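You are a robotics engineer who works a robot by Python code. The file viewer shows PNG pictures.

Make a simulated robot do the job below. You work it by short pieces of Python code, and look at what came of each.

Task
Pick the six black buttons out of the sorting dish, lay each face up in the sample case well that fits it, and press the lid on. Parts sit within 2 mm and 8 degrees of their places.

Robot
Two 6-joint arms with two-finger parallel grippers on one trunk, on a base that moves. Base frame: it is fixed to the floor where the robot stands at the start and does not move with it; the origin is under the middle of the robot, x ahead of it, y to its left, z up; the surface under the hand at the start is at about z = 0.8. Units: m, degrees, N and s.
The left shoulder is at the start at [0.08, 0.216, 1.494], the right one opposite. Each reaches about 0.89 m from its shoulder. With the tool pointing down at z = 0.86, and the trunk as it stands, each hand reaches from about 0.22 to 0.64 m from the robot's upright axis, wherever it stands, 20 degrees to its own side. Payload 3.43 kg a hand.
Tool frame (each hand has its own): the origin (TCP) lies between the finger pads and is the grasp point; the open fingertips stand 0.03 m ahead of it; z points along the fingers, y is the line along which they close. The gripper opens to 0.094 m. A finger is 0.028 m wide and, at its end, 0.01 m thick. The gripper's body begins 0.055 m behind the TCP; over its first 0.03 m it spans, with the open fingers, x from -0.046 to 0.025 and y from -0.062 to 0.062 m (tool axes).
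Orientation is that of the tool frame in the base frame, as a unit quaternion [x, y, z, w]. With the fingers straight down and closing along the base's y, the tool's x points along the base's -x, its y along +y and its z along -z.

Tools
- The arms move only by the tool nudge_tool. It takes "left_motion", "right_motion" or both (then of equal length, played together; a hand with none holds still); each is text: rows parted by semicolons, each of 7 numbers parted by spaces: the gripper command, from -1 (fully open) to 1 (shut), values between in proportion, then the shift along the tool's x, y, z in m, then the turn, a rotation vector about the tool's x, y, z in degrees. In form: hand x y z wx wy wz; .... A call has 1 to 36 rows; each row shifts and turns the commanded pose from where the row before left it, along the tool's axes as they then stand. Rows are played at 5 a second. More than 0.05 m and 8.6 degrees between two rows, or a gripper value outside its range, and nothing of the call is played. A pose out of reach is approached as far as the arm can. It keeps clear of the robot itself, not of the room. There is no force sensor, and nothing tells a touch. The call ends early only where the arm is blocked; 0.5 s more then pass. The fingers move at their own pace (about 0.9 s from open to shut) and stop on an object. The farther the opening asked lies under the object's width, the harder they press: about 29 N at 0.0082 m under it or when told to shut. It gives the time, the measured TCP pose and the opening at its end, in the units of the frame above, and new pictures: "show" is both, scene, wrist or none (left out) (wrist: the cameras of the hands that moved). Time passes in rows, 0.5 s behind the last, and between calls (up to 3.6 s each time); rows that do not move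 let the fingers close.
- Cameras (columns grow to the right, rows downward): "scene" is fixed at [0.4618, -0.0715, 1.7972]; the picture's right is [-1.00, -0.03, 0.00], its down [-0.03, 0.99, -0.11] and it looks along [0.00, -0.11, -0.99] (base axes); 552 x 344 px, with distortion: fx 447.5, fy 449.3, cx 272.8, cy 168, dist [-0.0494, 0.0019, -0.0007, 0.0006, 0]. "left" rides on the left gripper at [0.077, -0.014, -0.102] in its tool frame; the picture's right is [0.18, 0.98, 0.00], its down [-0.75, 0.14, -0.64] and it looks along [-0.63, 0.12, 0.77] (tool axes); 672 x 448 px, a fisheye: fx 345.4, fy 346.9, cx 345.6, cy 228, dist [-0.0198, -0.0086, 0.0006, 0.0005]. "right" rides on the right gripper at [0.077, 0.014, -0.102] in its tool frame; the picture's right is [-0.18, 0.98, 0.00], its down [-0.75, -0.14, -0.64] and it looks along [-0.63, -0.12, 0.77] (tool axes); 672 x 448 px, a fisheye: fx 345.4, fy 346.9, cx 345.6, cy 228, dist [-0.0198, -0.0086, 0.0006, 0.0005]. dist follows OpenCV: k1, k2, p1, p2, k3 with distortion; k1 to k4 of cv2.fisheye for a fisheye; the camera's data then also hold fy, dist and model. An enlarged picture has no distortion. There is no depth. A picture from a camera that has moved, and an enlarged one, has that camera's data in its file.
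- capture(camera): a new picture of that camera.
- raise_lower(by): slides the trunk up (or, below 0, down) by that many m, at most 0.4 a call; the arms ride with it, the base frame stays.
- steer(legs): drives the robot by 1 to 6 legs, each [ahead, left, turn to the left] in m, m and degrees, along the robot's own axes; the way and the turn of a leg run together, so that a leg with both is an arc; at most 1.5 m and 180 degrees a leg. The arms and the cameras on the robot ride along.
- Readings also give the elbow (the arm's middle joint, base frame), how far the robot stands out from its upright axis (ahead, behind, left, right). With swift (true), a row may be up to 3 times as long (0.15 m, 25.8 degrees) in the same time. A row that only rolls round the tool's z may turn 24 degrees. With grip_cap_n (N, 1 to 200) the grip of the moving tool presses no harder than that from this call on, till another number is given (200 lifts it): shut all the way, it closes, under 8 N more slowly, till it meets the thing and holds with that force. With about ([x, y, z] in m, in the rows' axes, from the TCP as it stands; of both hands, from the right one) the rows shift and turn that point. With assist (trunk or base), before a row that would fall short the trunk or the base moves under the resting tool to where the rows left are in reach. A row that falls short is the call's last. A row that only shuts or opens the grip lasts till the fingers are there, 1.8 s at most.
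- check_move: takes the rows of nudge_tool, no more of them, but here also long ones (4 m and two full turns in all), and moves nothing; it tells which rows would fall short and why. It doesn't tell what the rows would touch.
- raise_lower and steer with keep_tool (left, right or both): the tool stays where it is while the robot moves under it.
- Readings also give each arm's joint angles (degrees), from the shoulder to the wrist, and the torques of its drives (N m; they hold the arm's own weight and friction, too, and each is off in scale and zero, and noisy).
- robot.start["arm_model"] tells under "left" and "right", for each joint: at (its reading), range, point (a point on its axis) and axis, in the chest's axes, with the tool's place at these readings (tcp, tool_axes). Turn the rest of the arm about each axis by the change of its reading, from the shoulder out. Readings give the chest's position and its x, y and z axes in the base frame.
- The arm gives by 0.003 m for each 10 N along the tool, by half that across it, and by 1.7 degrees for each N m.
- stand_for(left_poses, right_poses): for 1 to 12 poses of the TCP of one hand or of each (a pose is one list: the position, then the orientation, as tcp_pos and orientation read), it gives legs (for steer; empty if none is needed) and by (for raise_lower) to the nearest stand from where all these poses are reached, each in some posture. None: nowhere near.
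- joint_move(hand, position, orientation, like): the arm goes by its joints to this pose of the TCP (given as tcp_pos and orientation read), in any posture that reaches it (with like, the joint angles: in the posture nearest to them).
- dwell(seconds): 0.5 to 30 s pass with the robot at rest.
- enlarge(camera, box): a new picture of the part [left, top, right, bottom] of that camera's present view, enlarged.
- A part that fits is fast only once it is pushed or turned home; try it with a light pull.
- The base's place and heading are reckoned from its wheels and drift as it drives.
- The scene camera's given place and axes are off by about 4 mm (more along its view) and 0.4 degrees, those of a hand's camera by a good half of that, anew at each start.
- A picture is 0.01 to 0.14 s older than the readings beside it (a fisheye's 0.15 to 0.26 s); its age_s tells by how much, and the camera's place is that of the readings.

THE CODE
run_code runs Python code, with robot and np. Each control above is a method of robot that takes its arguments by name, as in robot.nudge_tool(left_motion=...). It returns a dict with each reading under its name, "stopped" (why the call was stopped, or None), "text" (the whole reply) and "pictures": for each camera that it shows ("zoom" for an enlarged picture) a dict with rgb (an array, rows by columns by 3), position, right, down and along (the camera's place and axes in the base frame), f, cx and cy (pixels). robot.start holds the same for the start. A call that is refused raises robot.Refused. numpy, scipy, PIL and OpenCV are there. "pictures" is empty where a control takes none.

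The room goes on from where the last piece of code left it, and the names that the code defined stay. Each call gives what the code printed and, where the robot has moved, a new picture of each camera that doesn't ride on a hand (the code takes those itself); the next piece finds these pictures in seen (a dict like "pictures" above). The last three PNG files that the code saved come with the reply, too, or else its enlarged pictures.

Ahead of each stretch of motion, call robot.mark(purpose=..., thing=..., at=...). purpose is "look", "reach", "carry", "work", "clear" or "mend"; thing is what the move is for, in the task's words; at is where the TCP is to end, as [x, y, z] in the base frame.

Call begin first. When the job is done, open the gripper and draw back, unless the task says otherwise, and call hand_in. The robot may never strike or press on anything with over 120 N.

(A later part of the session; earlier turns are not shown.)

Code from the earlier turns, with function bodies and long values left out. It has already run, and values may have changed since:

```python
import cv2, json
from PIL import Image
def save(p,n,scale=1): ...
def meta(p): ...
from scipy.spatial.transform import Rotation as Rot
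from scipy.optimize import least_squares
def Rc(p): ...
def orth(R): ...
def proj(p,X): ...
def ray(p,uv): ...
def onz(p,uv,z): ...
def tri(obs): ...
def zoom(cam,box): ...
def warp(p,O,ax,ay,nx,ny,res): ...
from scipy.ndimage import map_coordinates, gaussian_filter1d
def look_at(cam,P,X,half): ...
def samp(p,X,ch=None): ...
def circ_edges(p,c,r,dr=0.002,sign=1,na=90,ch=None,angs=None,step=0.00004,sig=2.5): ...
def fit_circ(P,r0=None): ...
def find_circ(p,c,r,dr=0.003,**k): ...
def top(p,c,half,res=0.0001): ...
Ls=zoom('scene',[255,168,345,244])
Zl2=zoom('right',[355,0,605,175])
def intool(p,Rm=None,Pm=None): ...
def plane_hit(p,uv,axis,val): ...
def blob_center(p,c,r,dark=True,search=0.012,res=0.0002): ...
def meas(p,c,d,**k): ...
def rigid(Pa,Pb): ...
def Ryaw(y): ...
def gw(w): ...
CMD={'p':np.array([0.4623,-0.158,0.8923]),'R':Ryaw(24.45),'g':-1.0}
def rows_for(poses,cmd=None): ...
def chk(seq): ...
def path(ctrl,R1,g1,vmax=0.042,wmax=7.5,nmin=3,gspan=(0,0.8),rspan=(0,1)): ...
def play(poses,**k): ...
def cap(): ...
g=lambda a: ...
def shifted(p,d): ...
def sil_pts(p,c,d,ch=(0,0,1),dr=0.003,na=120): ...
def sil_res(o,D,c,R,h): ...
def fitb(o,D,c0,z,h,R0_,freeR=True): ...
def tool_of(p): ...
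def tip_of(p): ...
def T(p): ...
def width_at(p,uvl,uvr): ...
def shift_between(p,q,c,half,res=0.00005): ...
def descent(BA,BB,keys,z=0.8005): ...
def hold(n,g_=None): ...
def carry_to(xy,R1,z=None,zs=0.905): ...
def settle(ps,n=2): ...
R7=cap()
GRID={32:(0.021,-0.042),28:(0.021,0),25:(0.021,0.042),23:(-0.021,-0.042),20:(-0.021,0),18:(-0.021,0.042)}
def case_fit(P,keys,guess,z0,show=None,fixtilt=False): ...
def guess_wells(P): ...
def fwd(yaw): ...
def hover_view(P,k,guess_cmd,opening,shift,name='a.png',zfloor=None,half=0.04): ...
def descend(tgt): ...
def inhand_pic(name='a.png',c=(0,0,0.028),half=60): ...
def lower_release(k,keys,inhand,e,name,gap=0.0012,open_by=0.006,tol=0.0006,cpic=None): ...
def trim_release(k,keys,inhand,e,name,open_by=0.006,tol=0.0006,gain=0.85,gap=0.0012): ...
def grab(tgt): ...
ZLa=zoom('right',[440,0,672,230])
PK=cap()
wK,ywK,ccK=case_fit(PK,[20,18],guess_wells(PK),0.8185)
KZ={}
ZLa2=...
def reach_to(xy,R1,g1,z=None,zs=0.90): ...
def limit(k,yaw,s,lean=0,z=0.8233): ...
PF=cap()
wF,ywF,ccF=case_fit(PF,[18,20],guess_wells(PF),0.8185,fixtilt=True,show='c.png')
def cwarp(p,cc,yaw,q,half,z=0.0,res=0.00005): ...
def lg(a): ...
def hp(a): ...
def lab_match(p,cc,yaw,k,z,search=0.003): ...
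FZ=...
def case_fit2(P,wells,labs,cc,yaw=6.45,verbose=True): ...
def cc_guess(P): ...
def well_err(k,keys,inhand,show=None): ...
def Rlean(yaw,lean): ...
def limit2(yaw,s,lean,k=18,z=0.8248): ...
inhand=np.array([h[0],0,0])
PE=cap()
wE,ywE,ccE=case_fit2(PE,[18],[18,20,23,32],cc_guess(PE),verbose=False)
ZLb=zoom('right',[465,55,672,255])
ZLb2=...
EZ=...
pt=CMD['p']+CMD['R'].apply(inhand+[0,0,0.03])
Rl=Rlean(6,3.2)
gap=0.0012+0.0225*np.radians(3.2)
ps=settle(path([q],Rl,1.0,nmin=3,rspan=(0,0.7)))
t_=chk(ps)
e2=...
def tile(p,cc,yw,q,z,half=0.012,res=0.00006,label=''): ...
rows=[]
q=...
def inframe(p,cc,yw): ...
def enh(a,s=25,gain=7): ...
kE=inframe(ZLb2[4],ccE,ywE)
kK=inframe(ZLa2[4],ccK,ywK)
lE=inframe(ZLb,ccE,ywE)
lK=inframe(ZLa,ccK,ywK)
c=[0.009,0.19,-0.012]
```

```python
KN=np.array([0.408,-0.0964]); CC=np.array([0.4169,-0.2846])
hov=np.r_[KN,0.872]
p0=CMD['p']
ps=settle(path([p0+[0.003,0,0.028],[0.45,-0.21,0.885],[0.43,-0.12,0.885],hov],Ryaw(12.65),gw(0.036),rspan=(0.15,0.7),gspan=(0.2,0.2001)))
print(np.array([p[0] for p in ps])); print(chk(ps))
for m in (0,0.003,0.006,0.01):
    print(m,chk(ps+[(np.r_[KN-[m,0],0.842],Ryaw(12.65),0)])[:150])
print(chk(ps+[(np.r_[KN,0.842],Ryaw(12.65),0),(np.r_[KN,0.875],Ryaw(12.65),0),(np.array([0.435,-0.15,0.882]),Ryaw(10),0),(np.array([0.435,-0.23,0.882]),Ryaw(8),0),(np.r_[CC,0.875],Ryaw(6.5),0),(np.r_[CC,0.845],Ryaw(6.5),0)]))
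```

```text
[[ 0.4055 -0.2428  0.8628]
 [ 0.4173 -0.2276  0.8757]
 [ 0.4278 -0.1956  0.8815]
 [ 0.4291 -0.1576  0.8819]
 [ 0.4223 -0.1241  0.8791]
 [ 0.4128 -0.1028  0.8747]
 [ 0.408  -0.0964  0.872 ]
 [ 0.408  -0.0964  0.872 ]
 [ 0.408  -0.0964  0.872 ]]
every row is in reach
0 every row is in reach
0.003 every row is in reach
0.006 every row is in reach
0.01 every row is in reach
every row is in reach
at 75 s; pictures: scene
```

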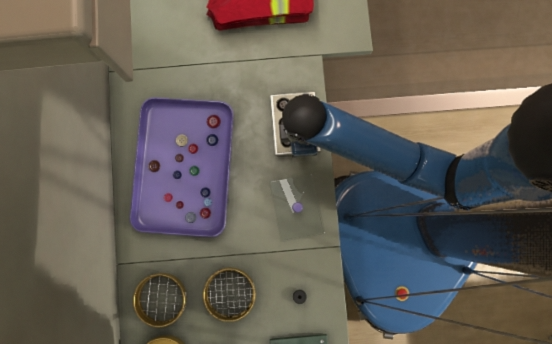

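```python
robot.mark(purpose='reach',thing='lid',at=[*KN,0.843])
r=play(ps); PH=cap(); save(PH,'a.png',1.5); print(meta(PH),tip_of(PH))
ZH=zoom('right',[160,20,530,280]); ZHk=look_at('right',PH,np.r_[KN,0.82],50); save(ZHk,'b.png',1.4)
Zs=zoom('scene',[255,86,335,160]); save(Zs,'c.png',2)
```

```text
rows 9 stopped None t 76.8 tcp [0.4082, -0.0965, 0.8709] err mm [ 0.2 -0.1 -1.1] rot err [-0.23 -0.03 -0.13] w 0.0359 chest z 1.3634
   q [9.3, -14.8, 0.0, 124.6, -0.1, -109.7, 2.8] tau [-0.04, 3.62, -0.51, 9.38, 0.1, 0.03, -0.04]
{'position': [0.3309, -0.0998, 0.9733], 'right': [-0.0308, 0.9995, -0.0013], 'down': [0.7667, 0.0245, 0.6417], 'along': [0.6414, 0.0188, -0.7671], 'f': 345.4, 'cx': 345.6, 'cy': 228.0, 'fy': 346.9, 'dist': [-0.0198, -0.0086, 0.0006, 0.0005], 'model': 'fisheye', 'age_s': 0.202} [ 0.4106 -0.0964  0.8374]
at 77 s; pictures: scene, a.png, b.png, c.png
```

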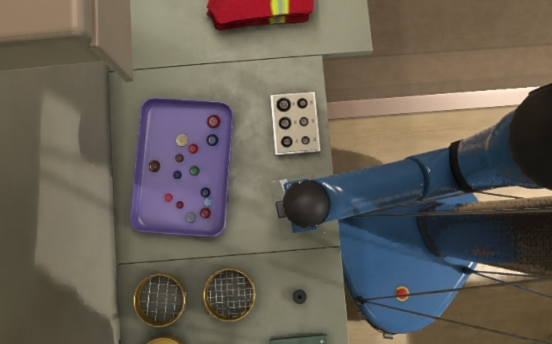

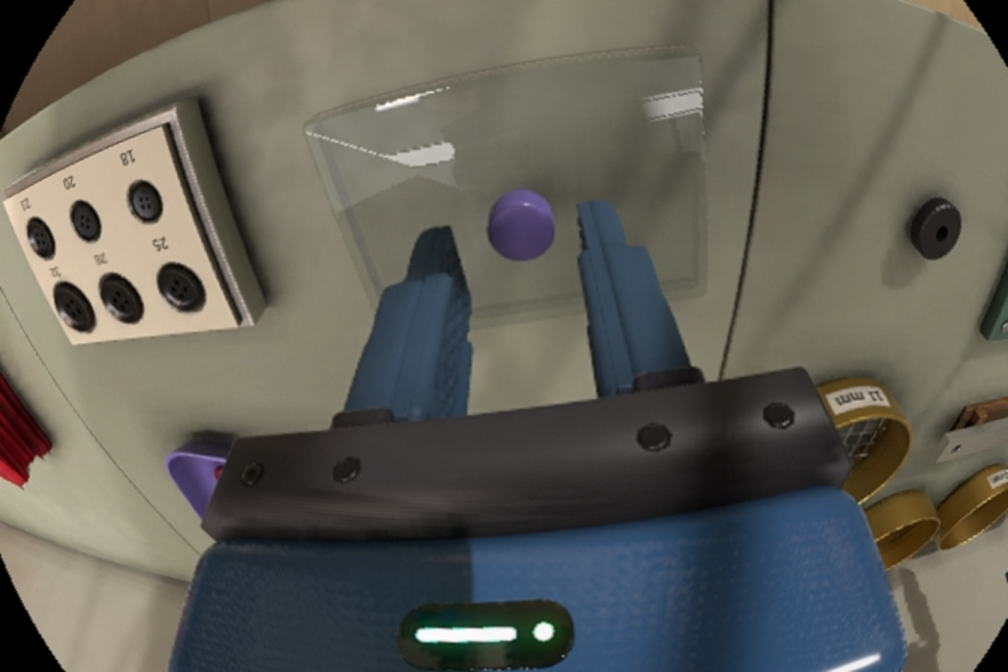

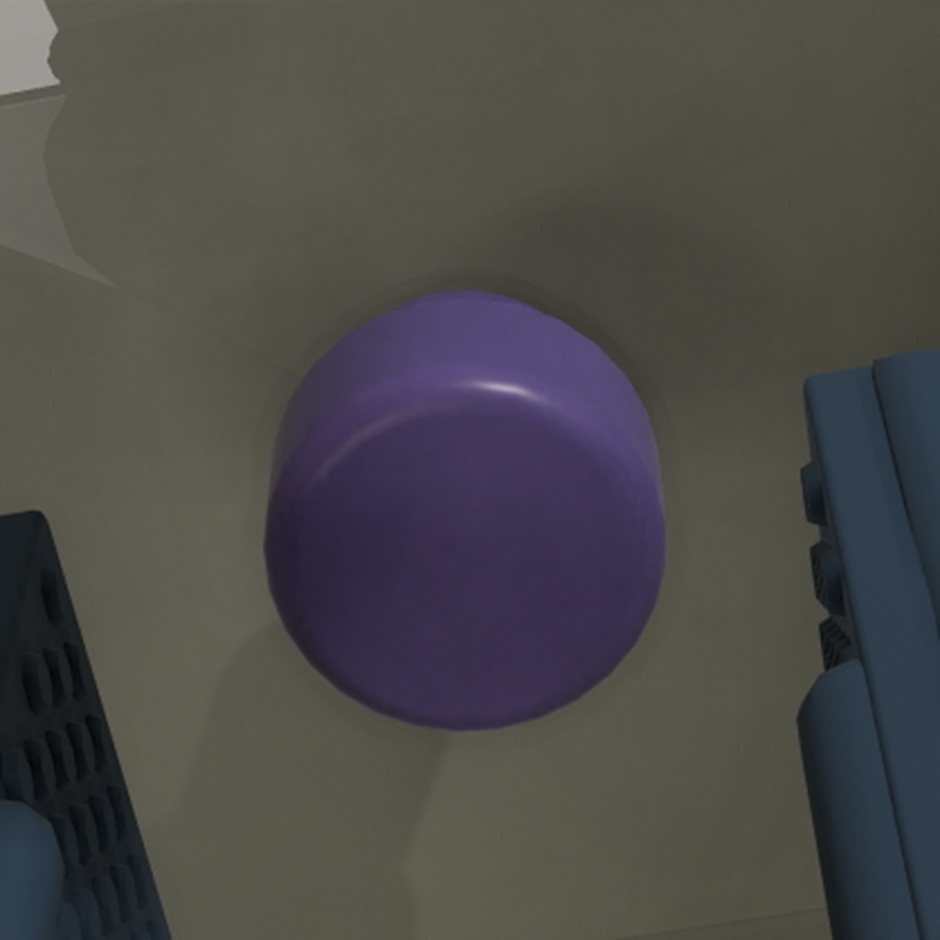

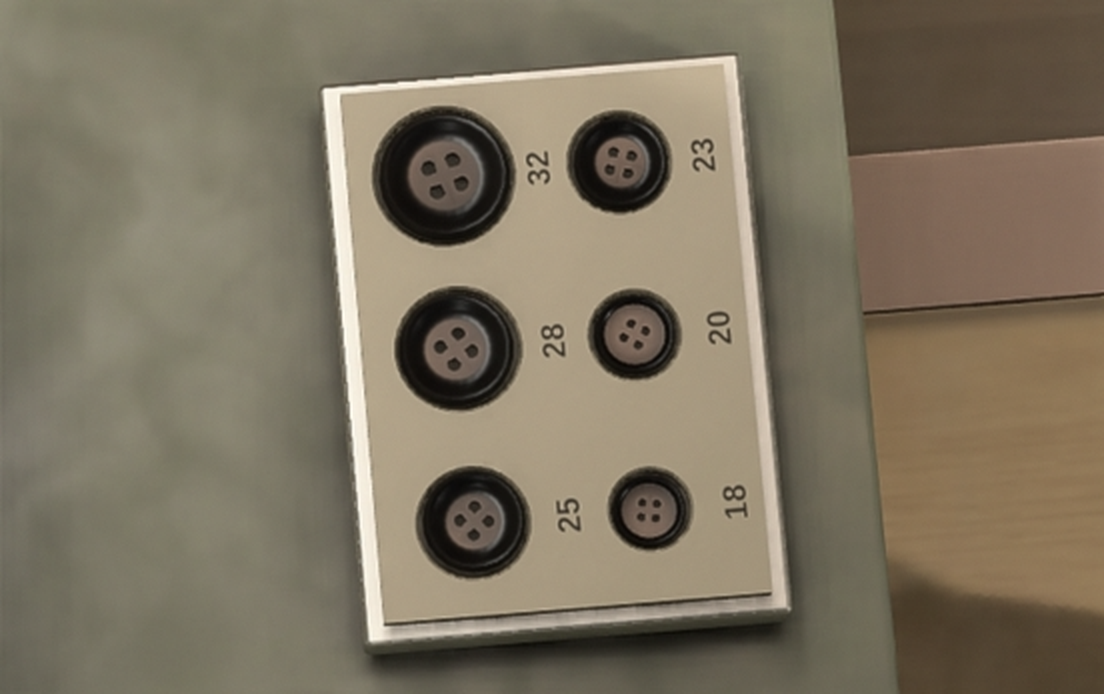

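```python
wH,ywH,ccH=case_fit2(PH,[],[18,20,23,25,28,32],cc_guess(PH)+[0.0005,-0.001,0])
RH=Rot.from_euler('z',ywH,degrees=True)
tl=[]
for k in (32,28,25,23,20,18):
    p=look_at('right',PH,wH[k],28); tl.append((255*(cwarp(p,ccH,ywH,GRID[k],0.019,0.001,0.0001)/255.)**0.55).astype(np.uint8))
Image.fromarray(np.vstack([np.hstack(tl[:3]),np.hstack(tl[3:])])).save('a.png')
def purple_contour(p):
    a=p['rgb'].astype(float); m=((a[...,2]-a[...,1])>0.18*a[...,1]+4).astype(np.uint8)
    m=cv2.morphologyEx(m,cv2.MORPH_CLOSE,np.ones((5,5)))
    cs,_=cv2.findContours(m,cv2.RETR_EXTERNAL,cv2.CHAIN_APPROX_NONE); c=max(cs,key=cv2.contourArea)[:,0].astype(float); return c[::4]
views=[inframe(ZHk,ccH,ywH),kE,kK]; cont=[ray(v,purple_contour(v)) for v in views]
def f(x):
    cx,cy,R1_,z1,z2,R0_,z0=x; out=[]
    for v,D in zip(views,cont):
        a=sil_res(v['position'],D,np.array([cx,cy,(z1+z2)/2]),R1_,(z2-z1)/2); b=sil_res(v['position'],D,np.array([cx,cy,z0]),R0_,0.0004)
        out.append(np.minimum(a,b)*1000)
    return np.concatenate(out)
s=least_squares(f,[0.0107,0.188,0.0105,-0.002,0.007,0.008,-0.010],x_scale=0.001,loss='soft_l1',f_scale=0.15); KB=s.x; print('knob',KB*1000,np.median(np.abs(s.fun)))
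lH=inframe(ZH,ccH,ywH); print('cam',lH['position'])
LH2={nm:inframe(look_at('right',PH,ccH+RH.apply([KB[0],KB[1],-0.012])+Rot.from_euler('z',12.65,degrees=True).apply([*q,0]),45),ccH,ywH) for nm,q in dict(nr=(-0.046,-0.064),nl=(-0.046,0.064),fl=(0.046,0.064),fm=(0.048,0),r=(0,-0.066),nm=(-0.048,0)).items()}
Image.fromarray(enh(cwarp(lH,np.array([KB[0],KB[1],0]),6.2,(0,0),0.078,KB[6]-0.0004,0.00013),gain=6)).save('b.png')
```

```text
label 18 [-1.5   1.25] 0.98
 label 20 [-1.55  1.6 ] 0.95
 label 23 [-1.55  2.05] 0.98
 label 25 [-1.7   1.25] 0.98
 label 28 [-1.75  1.65] 0.75
 label 32 [-1.8  2.1] 0.95
case centre [ 0.4201 -0.2842  0.817 ] yaw 6.45 tilt 0.13 0.04 label res [-0.   -0.   -0.03 -0.02 -0.01  0.    0.03 -0.01  0.02  0.04]
knob [ 10.4366 187.752   10.7608  -1.7167   7.4516   7.7849  -9.2189] 0.07140634745912353
cam [-0.068   0.1933  0.1563]
at 77 s; pictures: a.png, b.png
```

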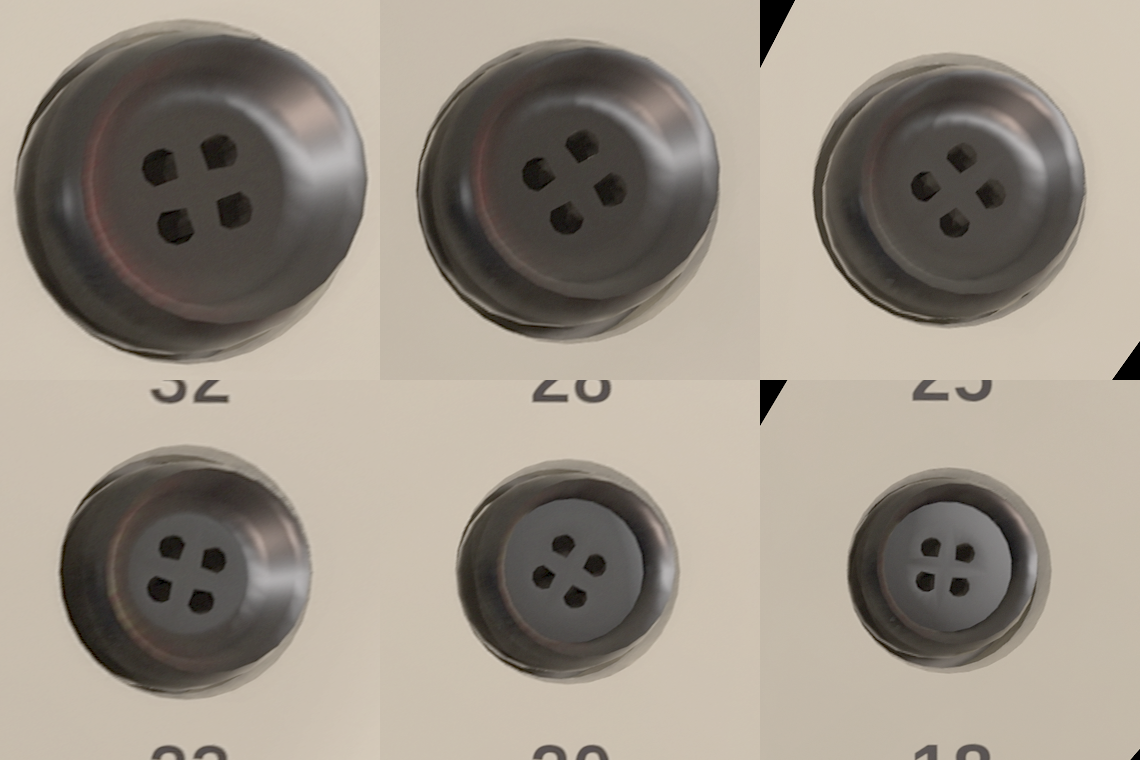

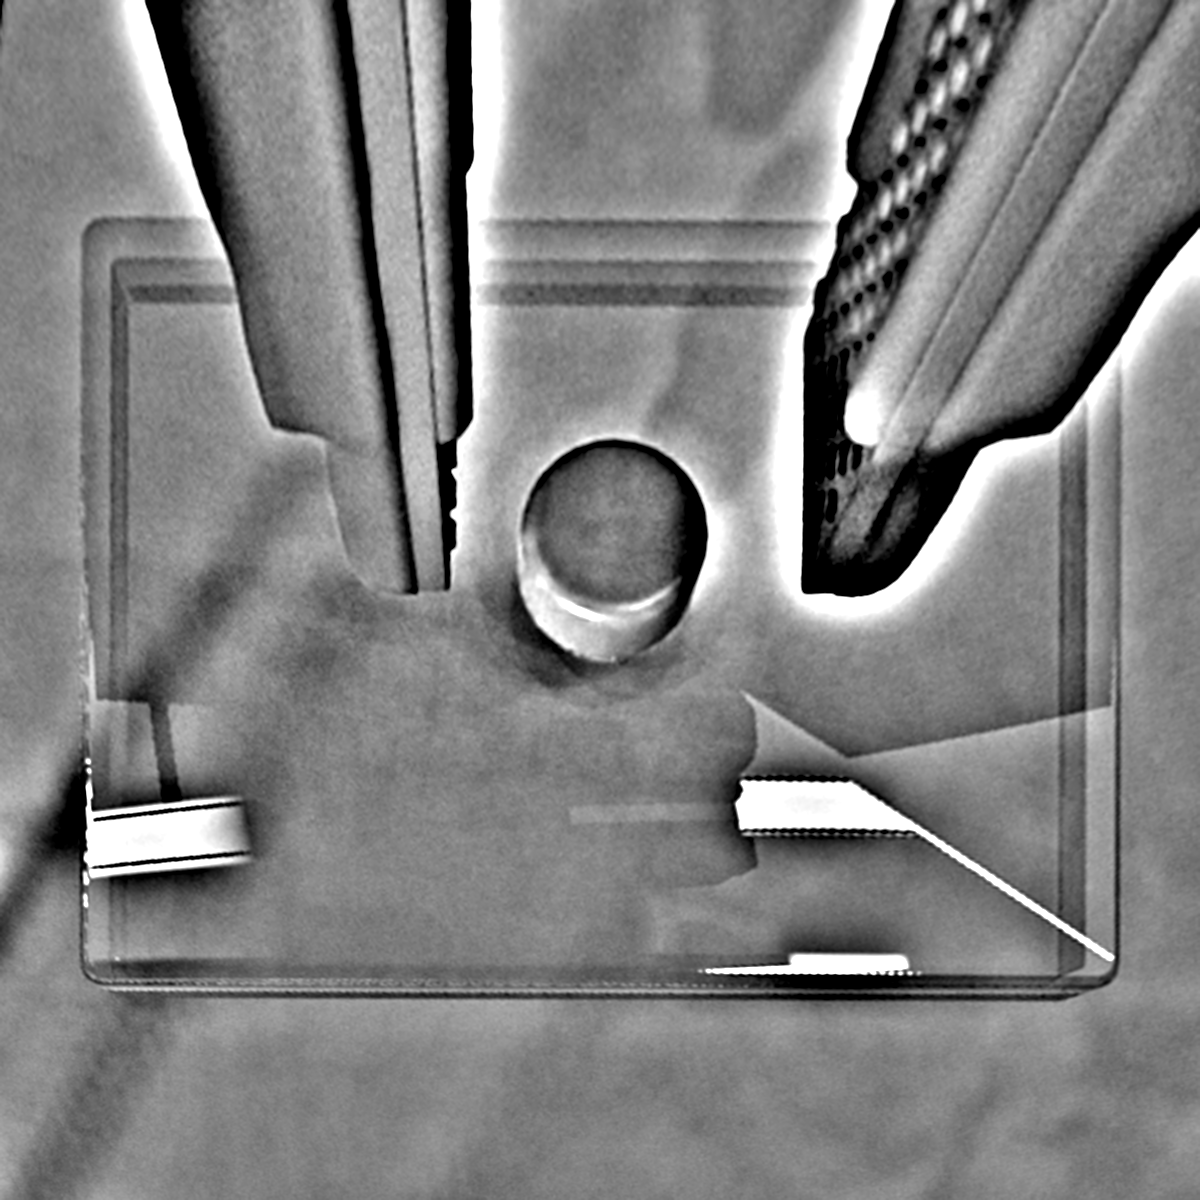

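```python
kb=ccH+RH.apply([KB[0],KB[1],-0.0096]); dlt=kb-tip_of(PH); print(dlt*1000, 'lid yaw',ywH+6.2,'tool yaw',np.degrees(np.arctan2(-tool_of(PH)[1][1,0],-tool_of(PH)[1][0,0])))
CC_cmd=CMD['p']+CMD['R'].apply([0,0,0.03])+(ccH+RH.apply([-0.002,0,0])-tip_of(PH)); print('insert centre, commanded frame',CC_cmd)
tgt=CMD['p']+dlt+[0,0,0.0004]
robot.mark(purpose='reach',thing='lid',at=list(tgt))
h_=CMD['p'][2]-tgt[2]
ps=path([tgt+[0,0,h_*0.85],tgt+[0,0,h_*0.45],tgt],CMD['R'],CMD['g'],vmax=0.01)
ps=ps+[ps[-1],(ps[-1][0],ps[-1][1],1.0)]; t_=chk(ps); print(t_)
if 'every row' in t_:
    r=play(ps,grip_cap_n=28); r=robot.dwell(seconds=0.5); print(r['right_grip_width'],r['right_joint torques'])
    PG=cap(); save(PG,'a.png',1.5); ZG=zoom('right',[130,20,540,290]); ZGk=inhand_pic('b.png',c=(0,0,0.02),half=60)
    LG={nm:look_at('right',T(R7),[-q[0],q[1],0.033],48) for nm,q in dict(nr=(-0.046,-0.064),nl=(-0.046,0.064),fl=(0.04,0.064),fm=(0.048,0),r=(-0.01,-0.066),nm=(-0.048,0),l=(0,0.066)).items()}
```

```text
[ -1.1932  -0.0596 -30.0219] lid yaw 12.646360140596027 tool yaw 12.466390443407281
insert centre, commanded frame [ 0.4155 -0.2844  0.8216]
every row is in reach
rows 7 stopped None t 78.7 tcp [0.4072, -0.0976, 0.8441] err mm [ 0.4 -1.1  1.7] rot err [-0.34 -0.04 -0.13] w 0.0207 chest z 1.3634
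   q [9.2, -15.8, 0.0, 120.3, -0.2, -104.6, 2.8] tau [-0.43, 2.98, -0.15, 8.14, 0.17, 0.1, -0.04]
0.0207 [-0.22, 2.79, -0.2, 8.3, 0.39, 0.12, -0.11]
at 79 s; pictures: scene, a.png, b.png
```

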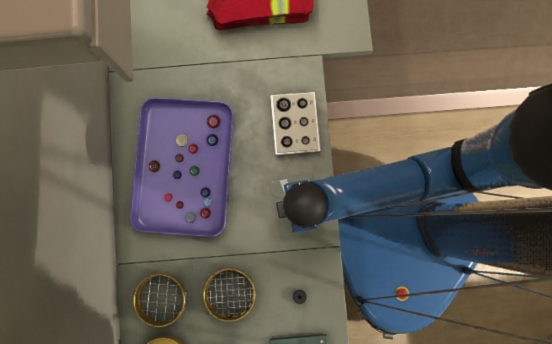

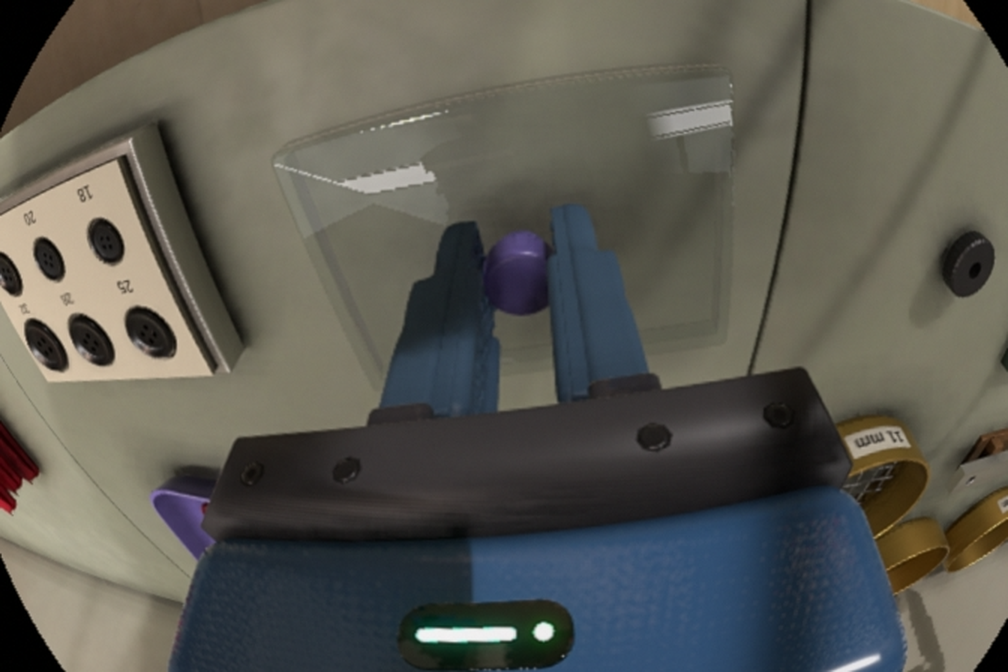

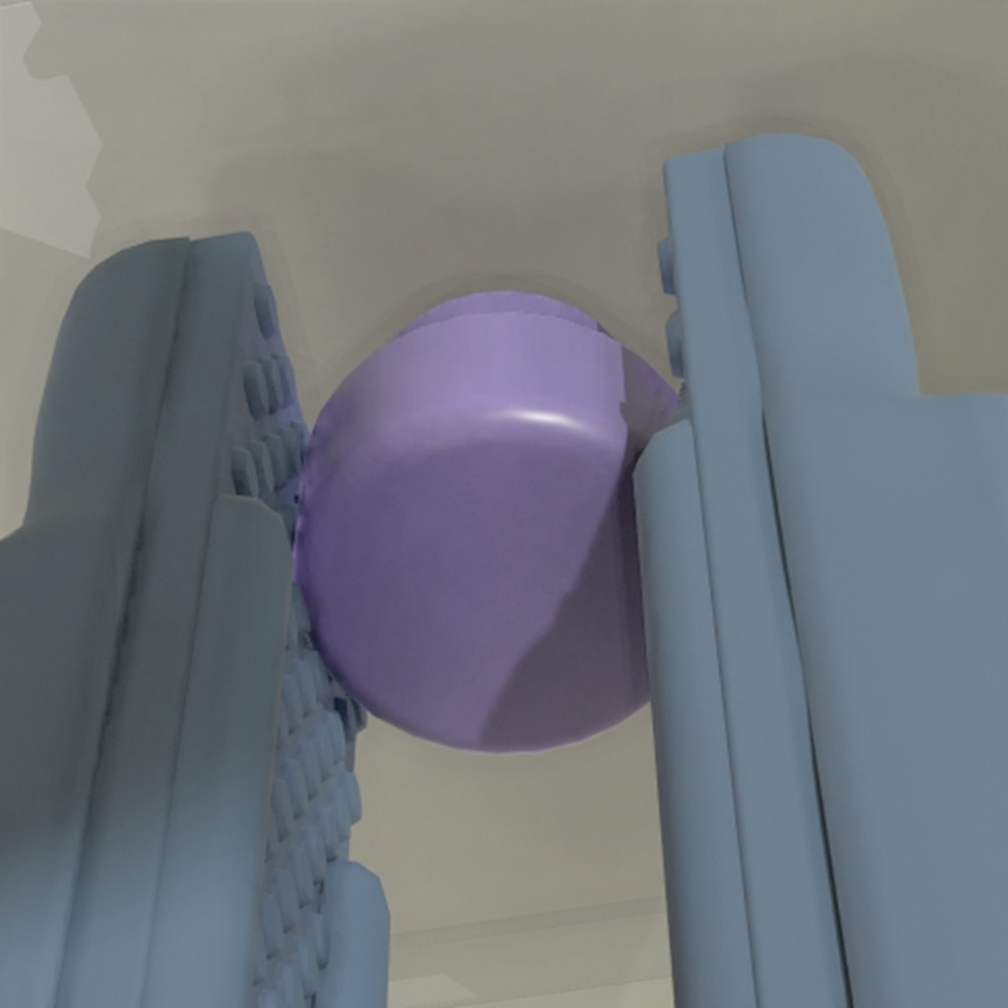

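```python
def TB(p):
    """picture in a hand frame with base-like axes: origin at the fingertip centre, x away from the camera, z up"""
    q=T(p); M=np.diag([-1.,1,-1]); q['position']=M@(q['position']-[0,0,0.03])
    for k in ('right','down','along'): q[k]=M@q[k]
    return q
Image.fromarray(enh(cwarp(TB(ZG),np.zeros(3),0,(0,0),0.078,0.0,0.00013),gain=6)).save('a.png')
def prof(p,axis,lo,hi,a0,a1,z=0.0,step=0.00005):
    t_=np.arange(lo,hi,step); a=np.linspace(a0,a1,120)
    X=np.zeros((len(a),len(t_),3)); X[...,axis]=t_; X[...,1-axis]=a[:,None]; X[...,2]=z
    I=np.log(samp(p,X)+5); return t_,np.nanmean(I,0)
def edges(p,axis,lo,hi,a0,a1,z=0.0,thr=0.0007):
    t_,I=prof(p,axis,lo,hi,a0,a1,z); G=gaussian_filter1d(np.nan_to_num(I,nan=np.nanmean(I)),2.5,order=1)
    return [(round(t_[i]*1000,2),int(round(G[i]*1e4))) for i in range(3,len(G)-3) if abs(G[i])>thr and abs(G[i])>=abs(G[i-1]) and abs(G[i])>abs(G[i+1])]
def lid_report(LG):
    print('far mid ',edges(TB(LG['fm']),0,0.034,0.054,-0.006,0.006))
    print('far left',edges(TB(LG['fl']),0,0.034,0.054,0.046,0.056))
    print('near r  ',edges(TB(LG['nr']),0,-0.056,-0.042,-0.058,-0.048))
    print('near m  ',edges(TB(LG['nm']),0,-0.056,-0.042,-0.005,0.005))
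    print('near l  ',edges(TB(LG['nl']),0,-0.056,-0.042,0.048,0.058))
    print('left    ',edges(TB(LG['l']),1,0.056,0.072,-0.005,0.01))
    print('left far',edges(TB(LG['fl']),1,0.056,0.072,0.025,0.036))
    print('left nr ',edges(TB(LG['nl']),1,0.056,0.072,-0.042,-0.032))
    print('right   ',edges(TB(LG['r']),1,-0.072,-0.054,-0.005,0.01))
    print('right nr',edges(TB(LG['nr']),1,-0.072,-0.054,-0.040,-0.032))
lid_report(LG); print(TB(ZG)['position'])
def knob_fit(p):
    v=TB(p); D=ray(v,purple_contour(v))
    def f(x):
        a=sil_res(v['position'],D,np.array([x[0],x[1],(KB[3]+KB[4])/2+x[2]]),KB[2],(KB[4]-KB[3])/2); b=sil_res(v['position'],D,np.array([x[0],x[1],KB[6]+x[2]]),KB[5],0.0004)
        return np.minimum(a,b)*1000
    s=least_squares(f,[0,0,0.0092],x_scale=0.001,loss='cauchy',f_scale=0.08); return s.x*1000,np.mean(np.abs(s.fun)<0.15)
print(knob_fit(ZGk))
```

```text
far mid  [(np.float64(35.55), -68), (np.float64(35.95), 20), (np.float64(36.65), -22), (np.float64(37.0), 58), (np.float64(37.7), 27), (np.float64(39.6), 12), (np.float64(42.3), -14), (np.float64(42.65), 108), (np.float64(47.9), -11), (np.float64(48.3), 115)]
far left [(np.float64(35.65), -131), (np.float64(36.05), 12), (np.float64(36.6), 52), (np.float64(36.95), -19), (np.float64(37.25), -10), (np.float64(37.8), 23), (np.float64(42.45), -11), (np.float64(42.75), 113), (np.float64(48.4), 119), (np.float64(50.35), 9), (np.float64(51.1), 8), (np.float64(52.35), 19)]
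near r   [(np.float64(-54.75), -13), (np.float64(-53.95), -8), (np.float64(-53.3), -11), (np.float64(-52.35), -234), (np.float64(-51.65), 51), (np.float64(-51.2), 173), (np.float64(-50.7), -113), (np.float64(-50.25), -83), (np.float64(-49.85), 81), (np.float64(-49.25), -33), (np.float64(-48.65), 159), (np.float64(-47.8), 10), (np.float64(-42.25), 33)]
near m   [(np.float64(-55.8), -10), (np.float64(-54.35), -22), (np.float64(-52.4), -184), (np.float64(-51.3), 200), (np.float64(-50.75), -132), (np.float64(-50.2), 70), (np.float64(-49.85), -77), (np.float64(-49.6), 21), (np.float64(-49.4), -24), (np.float64(-49.1), 11), (np.float64(-47.8), 15)]
near l   [(np.float64(-55.8), -17), (np.float64(-55.35), -16), (np.float64(-54.25), -25), (np.float64(-52.45), -61), (np.float64(-52.0), -12), (np.float64(-51.35), 250), (np.float64(-50.85), -163), (np.float64(-50.35), -107), (np.float64(-50.05), 179), (np.float64(-49.5), -134), (np.float64(-49.15), 15), (np.float64(-48.8), -26), (np.float64(-47.15), 85)]
left     [(np.float64(60.35), -65), (np.float64(60.9), 32), (np.float64(61.95), -25), (np.float64(62.25), 18), (np.float64(63.05), 113), (np.float64(66.6), 93), (np.float64(66.9), -40), (np.float64(67.1), 77)]
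left far [(np.float64(59.8), 7), (np.float64(60.4), -122), (np.float64(60.95), 36), (np.float64(61.95), -27), (np.float64(62.55), 9), (np.float64(63.1), 158), (np.float64(66.55), 24), (np.float64(66.8), -20), (np.float64(67.1), 157)]
left nr  [(np.float64(59.5), 9), (np.float64(60.2), -12), (np.float64(60.85), 18), (np.float64(61.8), -11), (np.float64(62.1), 9), (np.float64(62.9), 35), (np.float64(64.65), -10), (np.float64(65.55), 71), (np.float64(65.9), -621), (np.float64(66.35), -283), (np.float64(66.8), 92), (np.float64(67.4), -20), (np.float64(68.1), -19), (np.float64(69.2), -15), (np.float64(69.75), -10), (np.float64(70.25), -7), (np.float64(70.45), -7)]
right    [(np.float64(-66.45), -188), (np.float64(-66.1), 35), (np.float64(-65.75), 14), (np.float64(-61.85), -108), (np.float64(-61.15), -77), (np.float64(-60.65), 13), (np.float64(-59.9), -41), (np.float64(-59.4), 8), (np.float64(-59.0), 20), (np.float64(-58.7), -10), (np.float64(-58.35), 29), (np.float64(-57.95), -49), (np.float64(-57.55), 132), (np.float64(-56.95), -15), (np.float64(-54.45), 7)]
right nr [(np.float64(-68.15), -7), (np.float64(-67.6), -8), (np.float64(-67.1), -7), (np.float64(-66.45), -194), (np.float64(-65.8), 213), (np.float64(-61.75), -137), (np.float64(-60.85), 17), (np.float64(-59.7), -26), (np.float64(-58.9), 32), (np.float64(-57.9), -41), (np.float64(-57.55), 103), (np.float64(-57.15), -9), (np.float64(-54.9), 28)]
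[-0.0788  0.0138  0.1358]
(array([ 0.137 , -0.218 ,  8.0597]), np.float64(0.26735218508997427))
at 79 s; pictures: a.png
```

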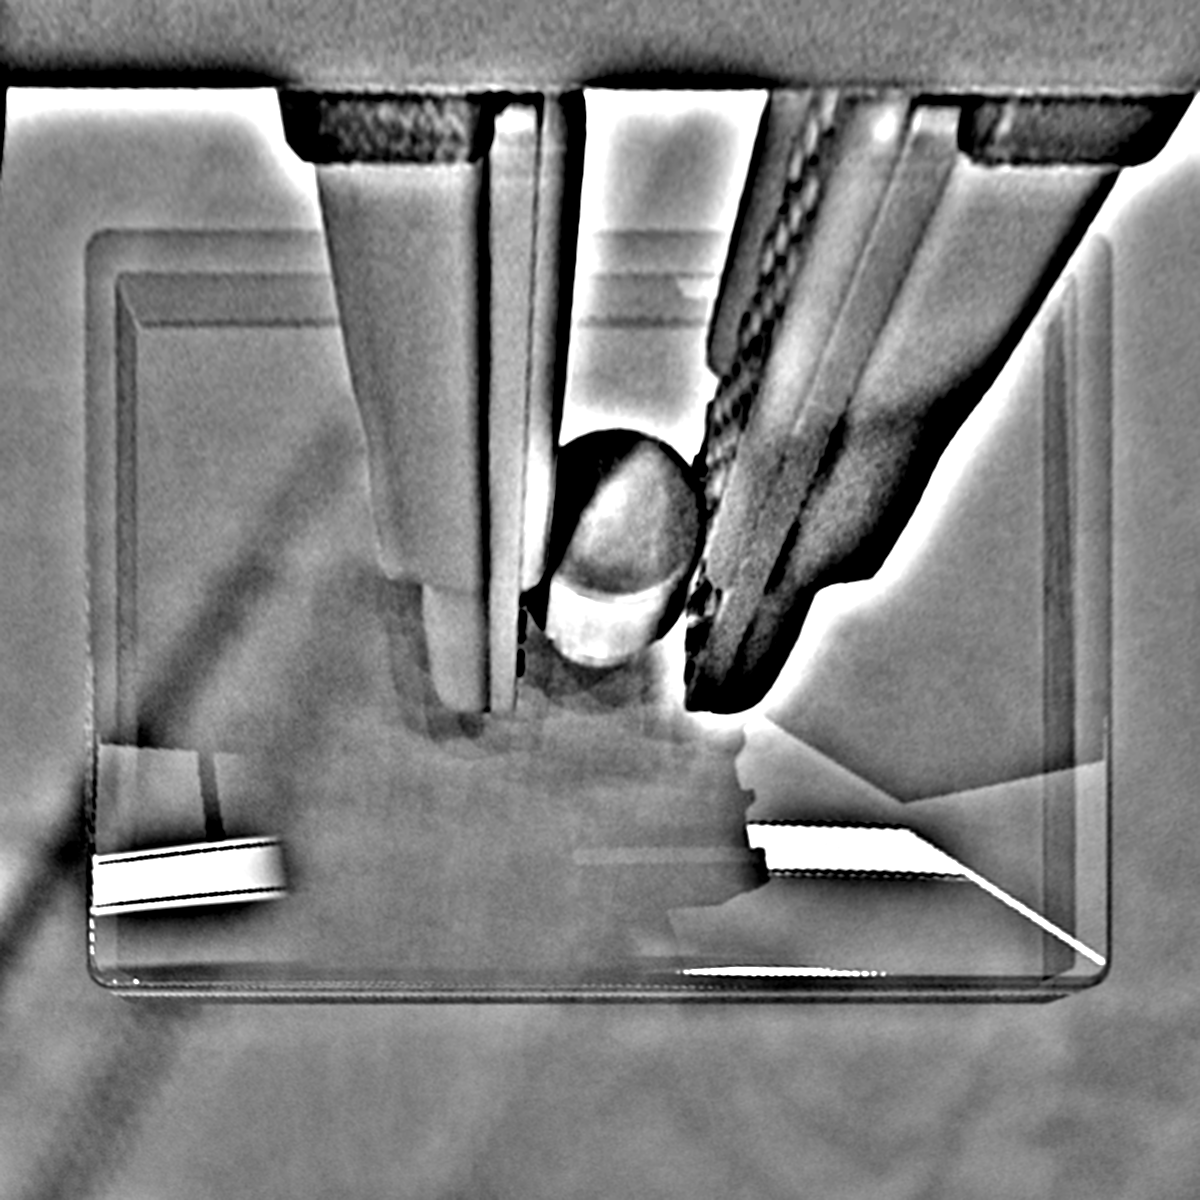

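```python
LID=np.array([0.0001,0.0001]); p0=CMD['p']
yawc=6.5+(12.65-12.5)*0   # the hand's yaw was the lid's own; keep the same offset
hov=np.r_[CC_cmd[:2]+[0.0003,-0.0003],0.872]
ps=settle(path([np.r_[p0[:2],0.90],[0.435,-0.105,0.90],[0.44,-0.26,0.885],hov],Ryaw(12.65-6.2),1.0,vmax=0.03,rspan=(0.2,0.9)))
print(np.array([np.r_[p[0],(p[0][2]-0.0433-0.8244)*1000] for p in ps])); t_=chk(ps); print(t_)
if 'every row' in t_:
    robot.mark(purpose='carry',thing='lid onto the sample case',at=[*hov[:2],0.86])
    r=play(ps); PC=cap(); save(PC,'a.png',1.5); ZG2=zoom('right',[130,20,540,290])
    def lidpics(): return {nm:look_at('right',T(R7),[-q[0],q[1],0.033],48) for nm,q in dict(nr=(-0.046,-0.064),nl=(-0.046,0.064),fl=(0.04,0.064),fm=(0.048,0),r=(-0.01,-0.066),nm=(-0.048,0),l=(0,0.066)).items()}
    LG2=lidpics()
    wC,ywC,ccC=case_fit2(PC,[],[18,20,23,25,32],cc_guess(PC)+[0,-0.001,0])
    Image.fromarray(enh(cwarp(TB(ZG2),np.zeros(3),0,(0,0),0.078,0.0,0.00013),gain=3)).save('b.png')
```

```text
[[  0.4069  -0.0965   0.8463 -21.4363]
 [  0.4077  -0.097    0.8576 -10.0873]
 [  0.4115  -0.1014   0.8746   6.8883]
 [  0.4191  -0.1191   0.8873  19.6128]
 [  0.4252  -0.1456   0.8908  23.1091]
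 [  0.4288  -0.1749   0.8901  22.3924]
 [  0.4301  -0.2042   0.8875  19.7538]
 [  0.4293  -0.2315   0.8839  16.2112]
 [  0.4267  -0.2546   0.8801  12.3544]
 [  0.4226  -0.2719   0.8763   8.6248]
 [  0.4181  -0.2818   0.8733   5.5809]
 [  0.4158  -0.2847   0.872    4.3   ]
 [  0.4158  -0.2847   0.872    4.3   ]
 [  0.4158  -0.2847   0.872    4.3   ]]
every row is in reach
rows 14 stopped None t 82.1 tcp [0.4154, -0.2842, 0.8709] err mm [-0.4  0.5 -1.1] rot err [-0.11 -0.12  0.09] w 0.0207 chest z 1.3634
   q [50.1, -10.6, 0.0, 121.0, -0.1, -110.3, -32.1] tau [-0.67, 6.26, -0.23, 10.04, -0.06, -0.04, 0.01]
 label 18 [0.75 0.15] 0.99
 label 20 [ 0.75 -0.  ] 0.99
 label 23 [ 0.85 -0.2 ] 0.97
 label 25 [0.95 0.2 ] 0.99
 label 32 [ 1.  -0.2] 0.98
case centre [ 0.4211 -0.2833  0.818 ] yaw 6.49 tilt -0.00 -0.02 label res [-0.   -0.02 -0.04  0.02  0.03  0.01  0.02  0.   -0.   -0.02]
at 82 s; pictures: scene, a.png, b.png
```

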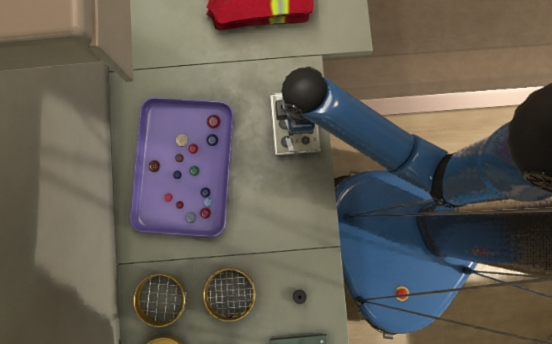

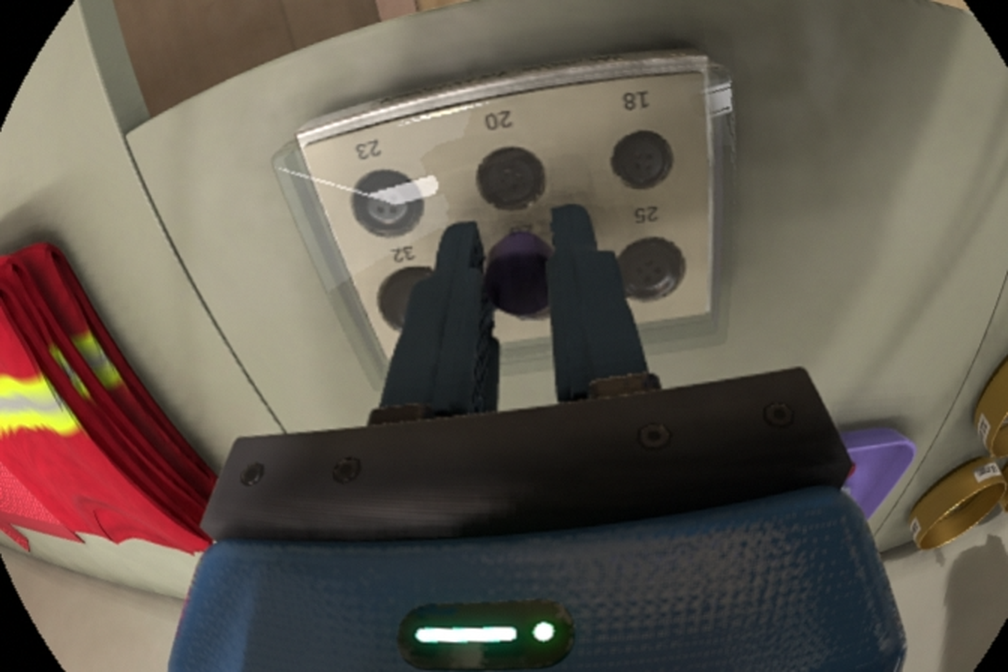

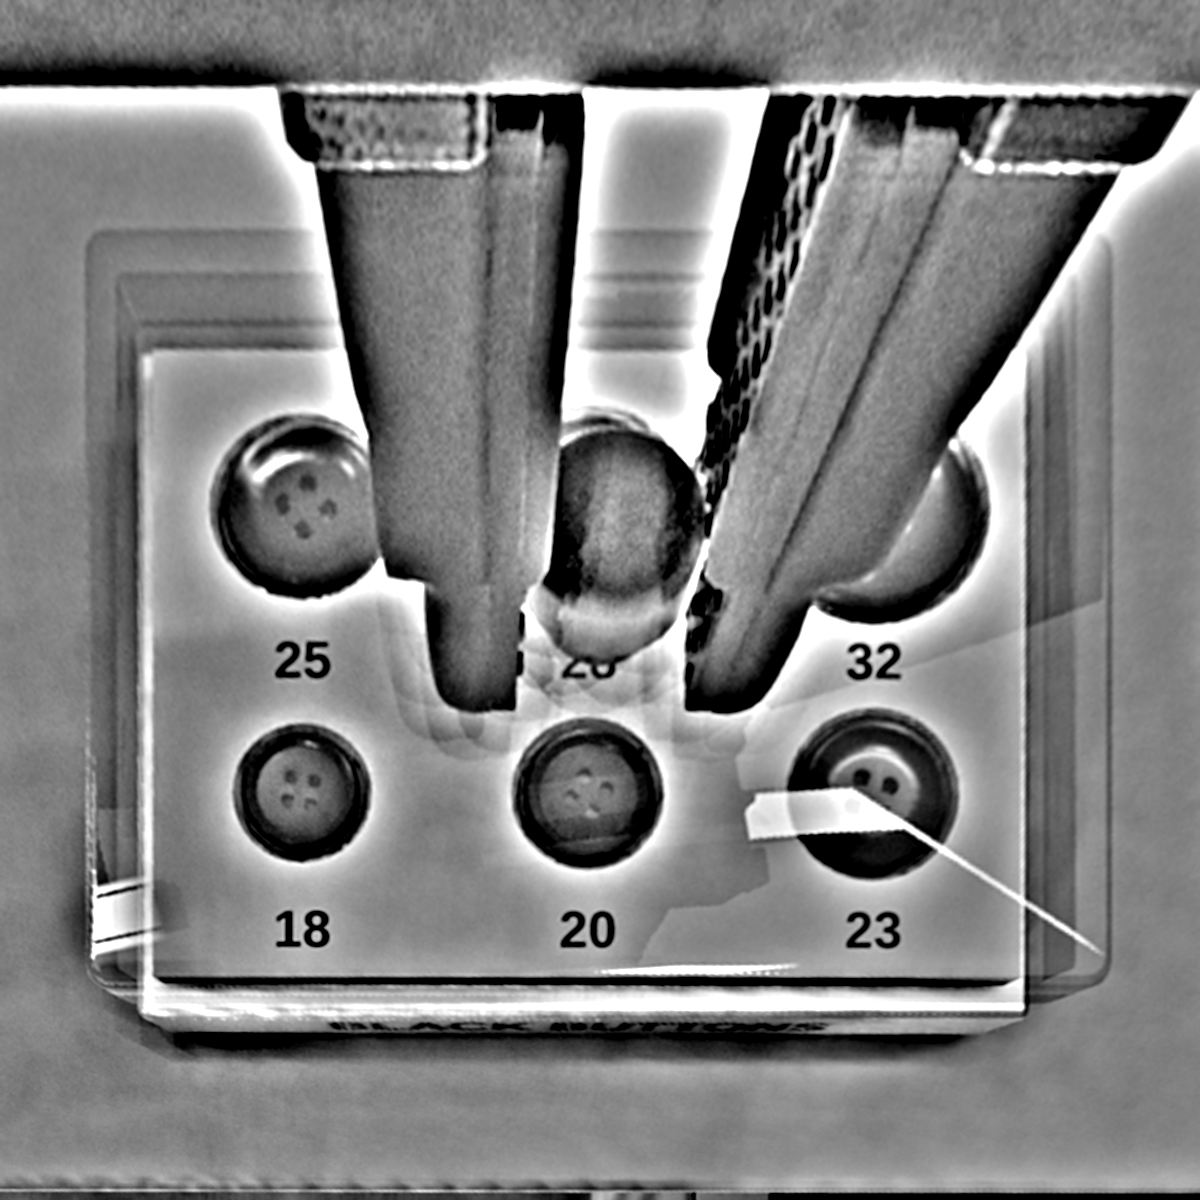

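```python
def lid_err(labs=(18,20,23,25,32),dz=0.0):
    P=cap(); w,yw,cc=case_fit2(P,[],list(labs),cc_guess(P)+[0.0008,-0.001,dz],verbose=False)
    o,Rt=tool_of(P); ins=cc+Rot.from_euler('z',yw,degrees=True).apply([-0.00205,0,0.001])
    lid=o+Rt@np.array([-LID[0],LID[1],0.03+0.0133]); ty=np.degrees(np.arctan2(-Rt[1,0],-Rt[0,0]))
    nrm=np.cross(w[32]-w[23],w[18]-w[23]); nrm/=np.linalg.norm(nrm)
    print('insert top - lid bottom, mm',(ins-lid)*1000,'yaw case-lid %.2f'%(yw-(ty+0.05)),'tilt',np.degrees(np.cross(-Rt[:,2],nrm))[:2],'case',cc,round(yw,2))
    return ins-lid,yw-(ty+0.05)
e,dy=lid_err()
print('far left',edges(TB(LG2['fl']),0,0.034,0.054,0.046,0.056,thr=0.004))
print('left far',edges(TB(LG2['fl']),1,0.056,0.072,0.025,0.036,thr=0.004))
print('right   ',edges(TB(LG2['r']),1,-0.072,-0.054,-0.005,0.01,thr=0.004))
print('right nr',edges(TB(LG2['nr']),1,-0.072,-0.054,-0.040,-0.032,thr=0.004))
```

```text
insert top - lid bottom, mm [ 0.9871  0.1302 -4.3705] yaw case-lid -0.08 tilt [ 0.1288 -0.0158] case [ 0.4211 -0.2833  0.8181] 6.51
far left [(np.float64(35.7), -154), (np.float64(36.65), 68), (np.float64(42.8), 149), (np.float64(48.4), 159)]
left far [(np.float64(58.2), -70), (np.float64(59.1), 41), (np.float64(59.5), -177), (np.float64(60.15), -126), (np.float64(61.35), 75), (np.float64(62.4), -60), (np.float64(63.05), 125), (np.float64(67.1), 134)]
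right    [(np.float64(-66.45), -233), (np.float64(-65.8), 134), (np.float64(-65.4), -64), (np.float64(-61.85), -103), (np.float64(-61.2), -74), (np.float64(-57.55), 142), (np.float64(-55.6), -215), (np.float64(-55.2), 888), (np.float64(-54.8), -127)]
right nr [(np.float64(-66.45), -247), (np.float64(-65.75), 172), (np.float64(-61.75), -183), (np.float64(-57.55), 134), (np.float64(-55.55), -113), (np.float64(-55.05), 850), (np.float64(-54.65), -271)]
at 82 s; pictures: 634_zoom.png, 635_zoom.png, 636_zoom.png
```

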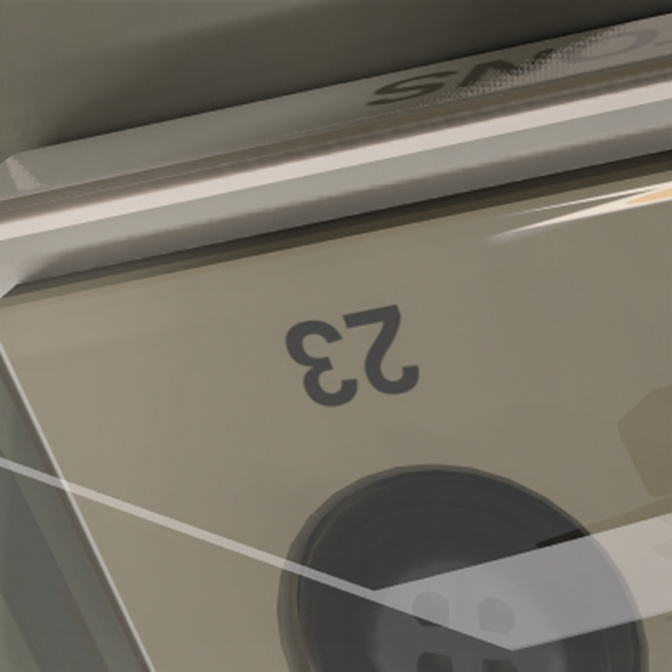

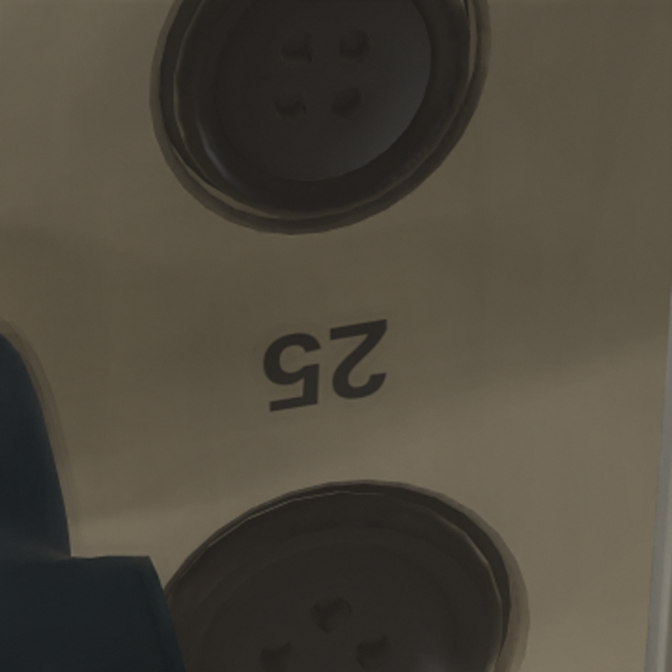

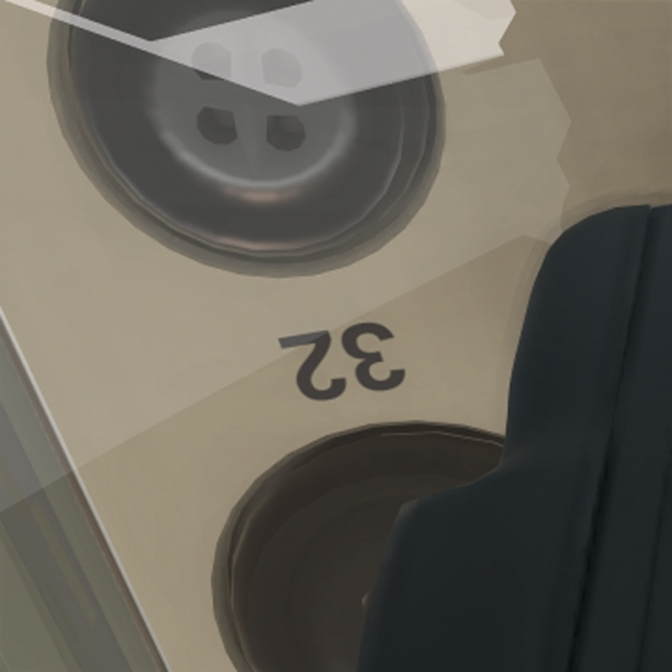

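```python
tgt=CMD['p']+[0.0007,0.0001,-0.0068]
robot.mark(purpose='carry',thing='lid onto the sample case',at=list(tgt))
ps=settle(path([tgt+[0,0,0.0062],tgt+[0,0,0.004],tgt],CMD['R'],1.0,vmax=0.0028)); t_=chk(ps); print(t_)
if 'every row' in t_:
    r=play(ps); e,dy=lid_err(); LG3=lidpics(); ZG3=zoom('right',[130,20,540,290])
    print('far left',edges(TB(LG3['fl']),0,0.030,0.054,0.046,0.056,thr=0.004))
    print('left far',edges(TB(LG3['fl']),1,0.056,0.072,0.025,0.036,thr=0.004))
    print('right   ',edges(TB(LG3['r']),1,-0.072,-0.054,-0.005,0.01,thr=0.004))
    save(ZG3,'a.png',1.7); Image.fromarray(np.hstack([LG3['nr']['rgb'],LG3['nl']['rgb']])).save('b.png')
```

```text
every row is in reach
rows 6 stopped None t 83.5 tcp [0.4166, -0.285, 0.8641] err mm [ 0.1 -0.4 -1.1] rot err [-0.11 -0.12  0.09] w 0.0207 chest z 1.3634
   q [50.0, -10.8, 0.0, 119.8, -0.1, -109.0, -32.1] tau [-0.74, 6.28, -0.18, 9.71, -0.11, -0.02, -0.01]
insert top - lid bottom, mm [0.2655 0.1635 1.9328] yaw case-lid -0.13 tilt [0.0721 0.0251] case [ 0.4206 -0.2838  0.8164] 6.43
far left [(np.float64(36.85), -425), (np.float64(42.8), 142), (np.float64(48.45), 153)]
left far [(np.float64(60.35), -242), (np.float64(61.1), 50), (np.float64(61.45), -131), (np.float64(62.15), -131), (np.float64(63.1), 107), (np.float64(67.1), 124)]
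right    [(np.float64(-66.45), -194), (np.float64(-65.8), 139), (np.float64(-65.4), -52), (np.float64(-61.85), -94), (np.float64(-61.2), -80), (np.float64(-58.3), -149), (np.float64(-57.85), 630)]
at 84 s; pictures: scene, a.png, b.png
```

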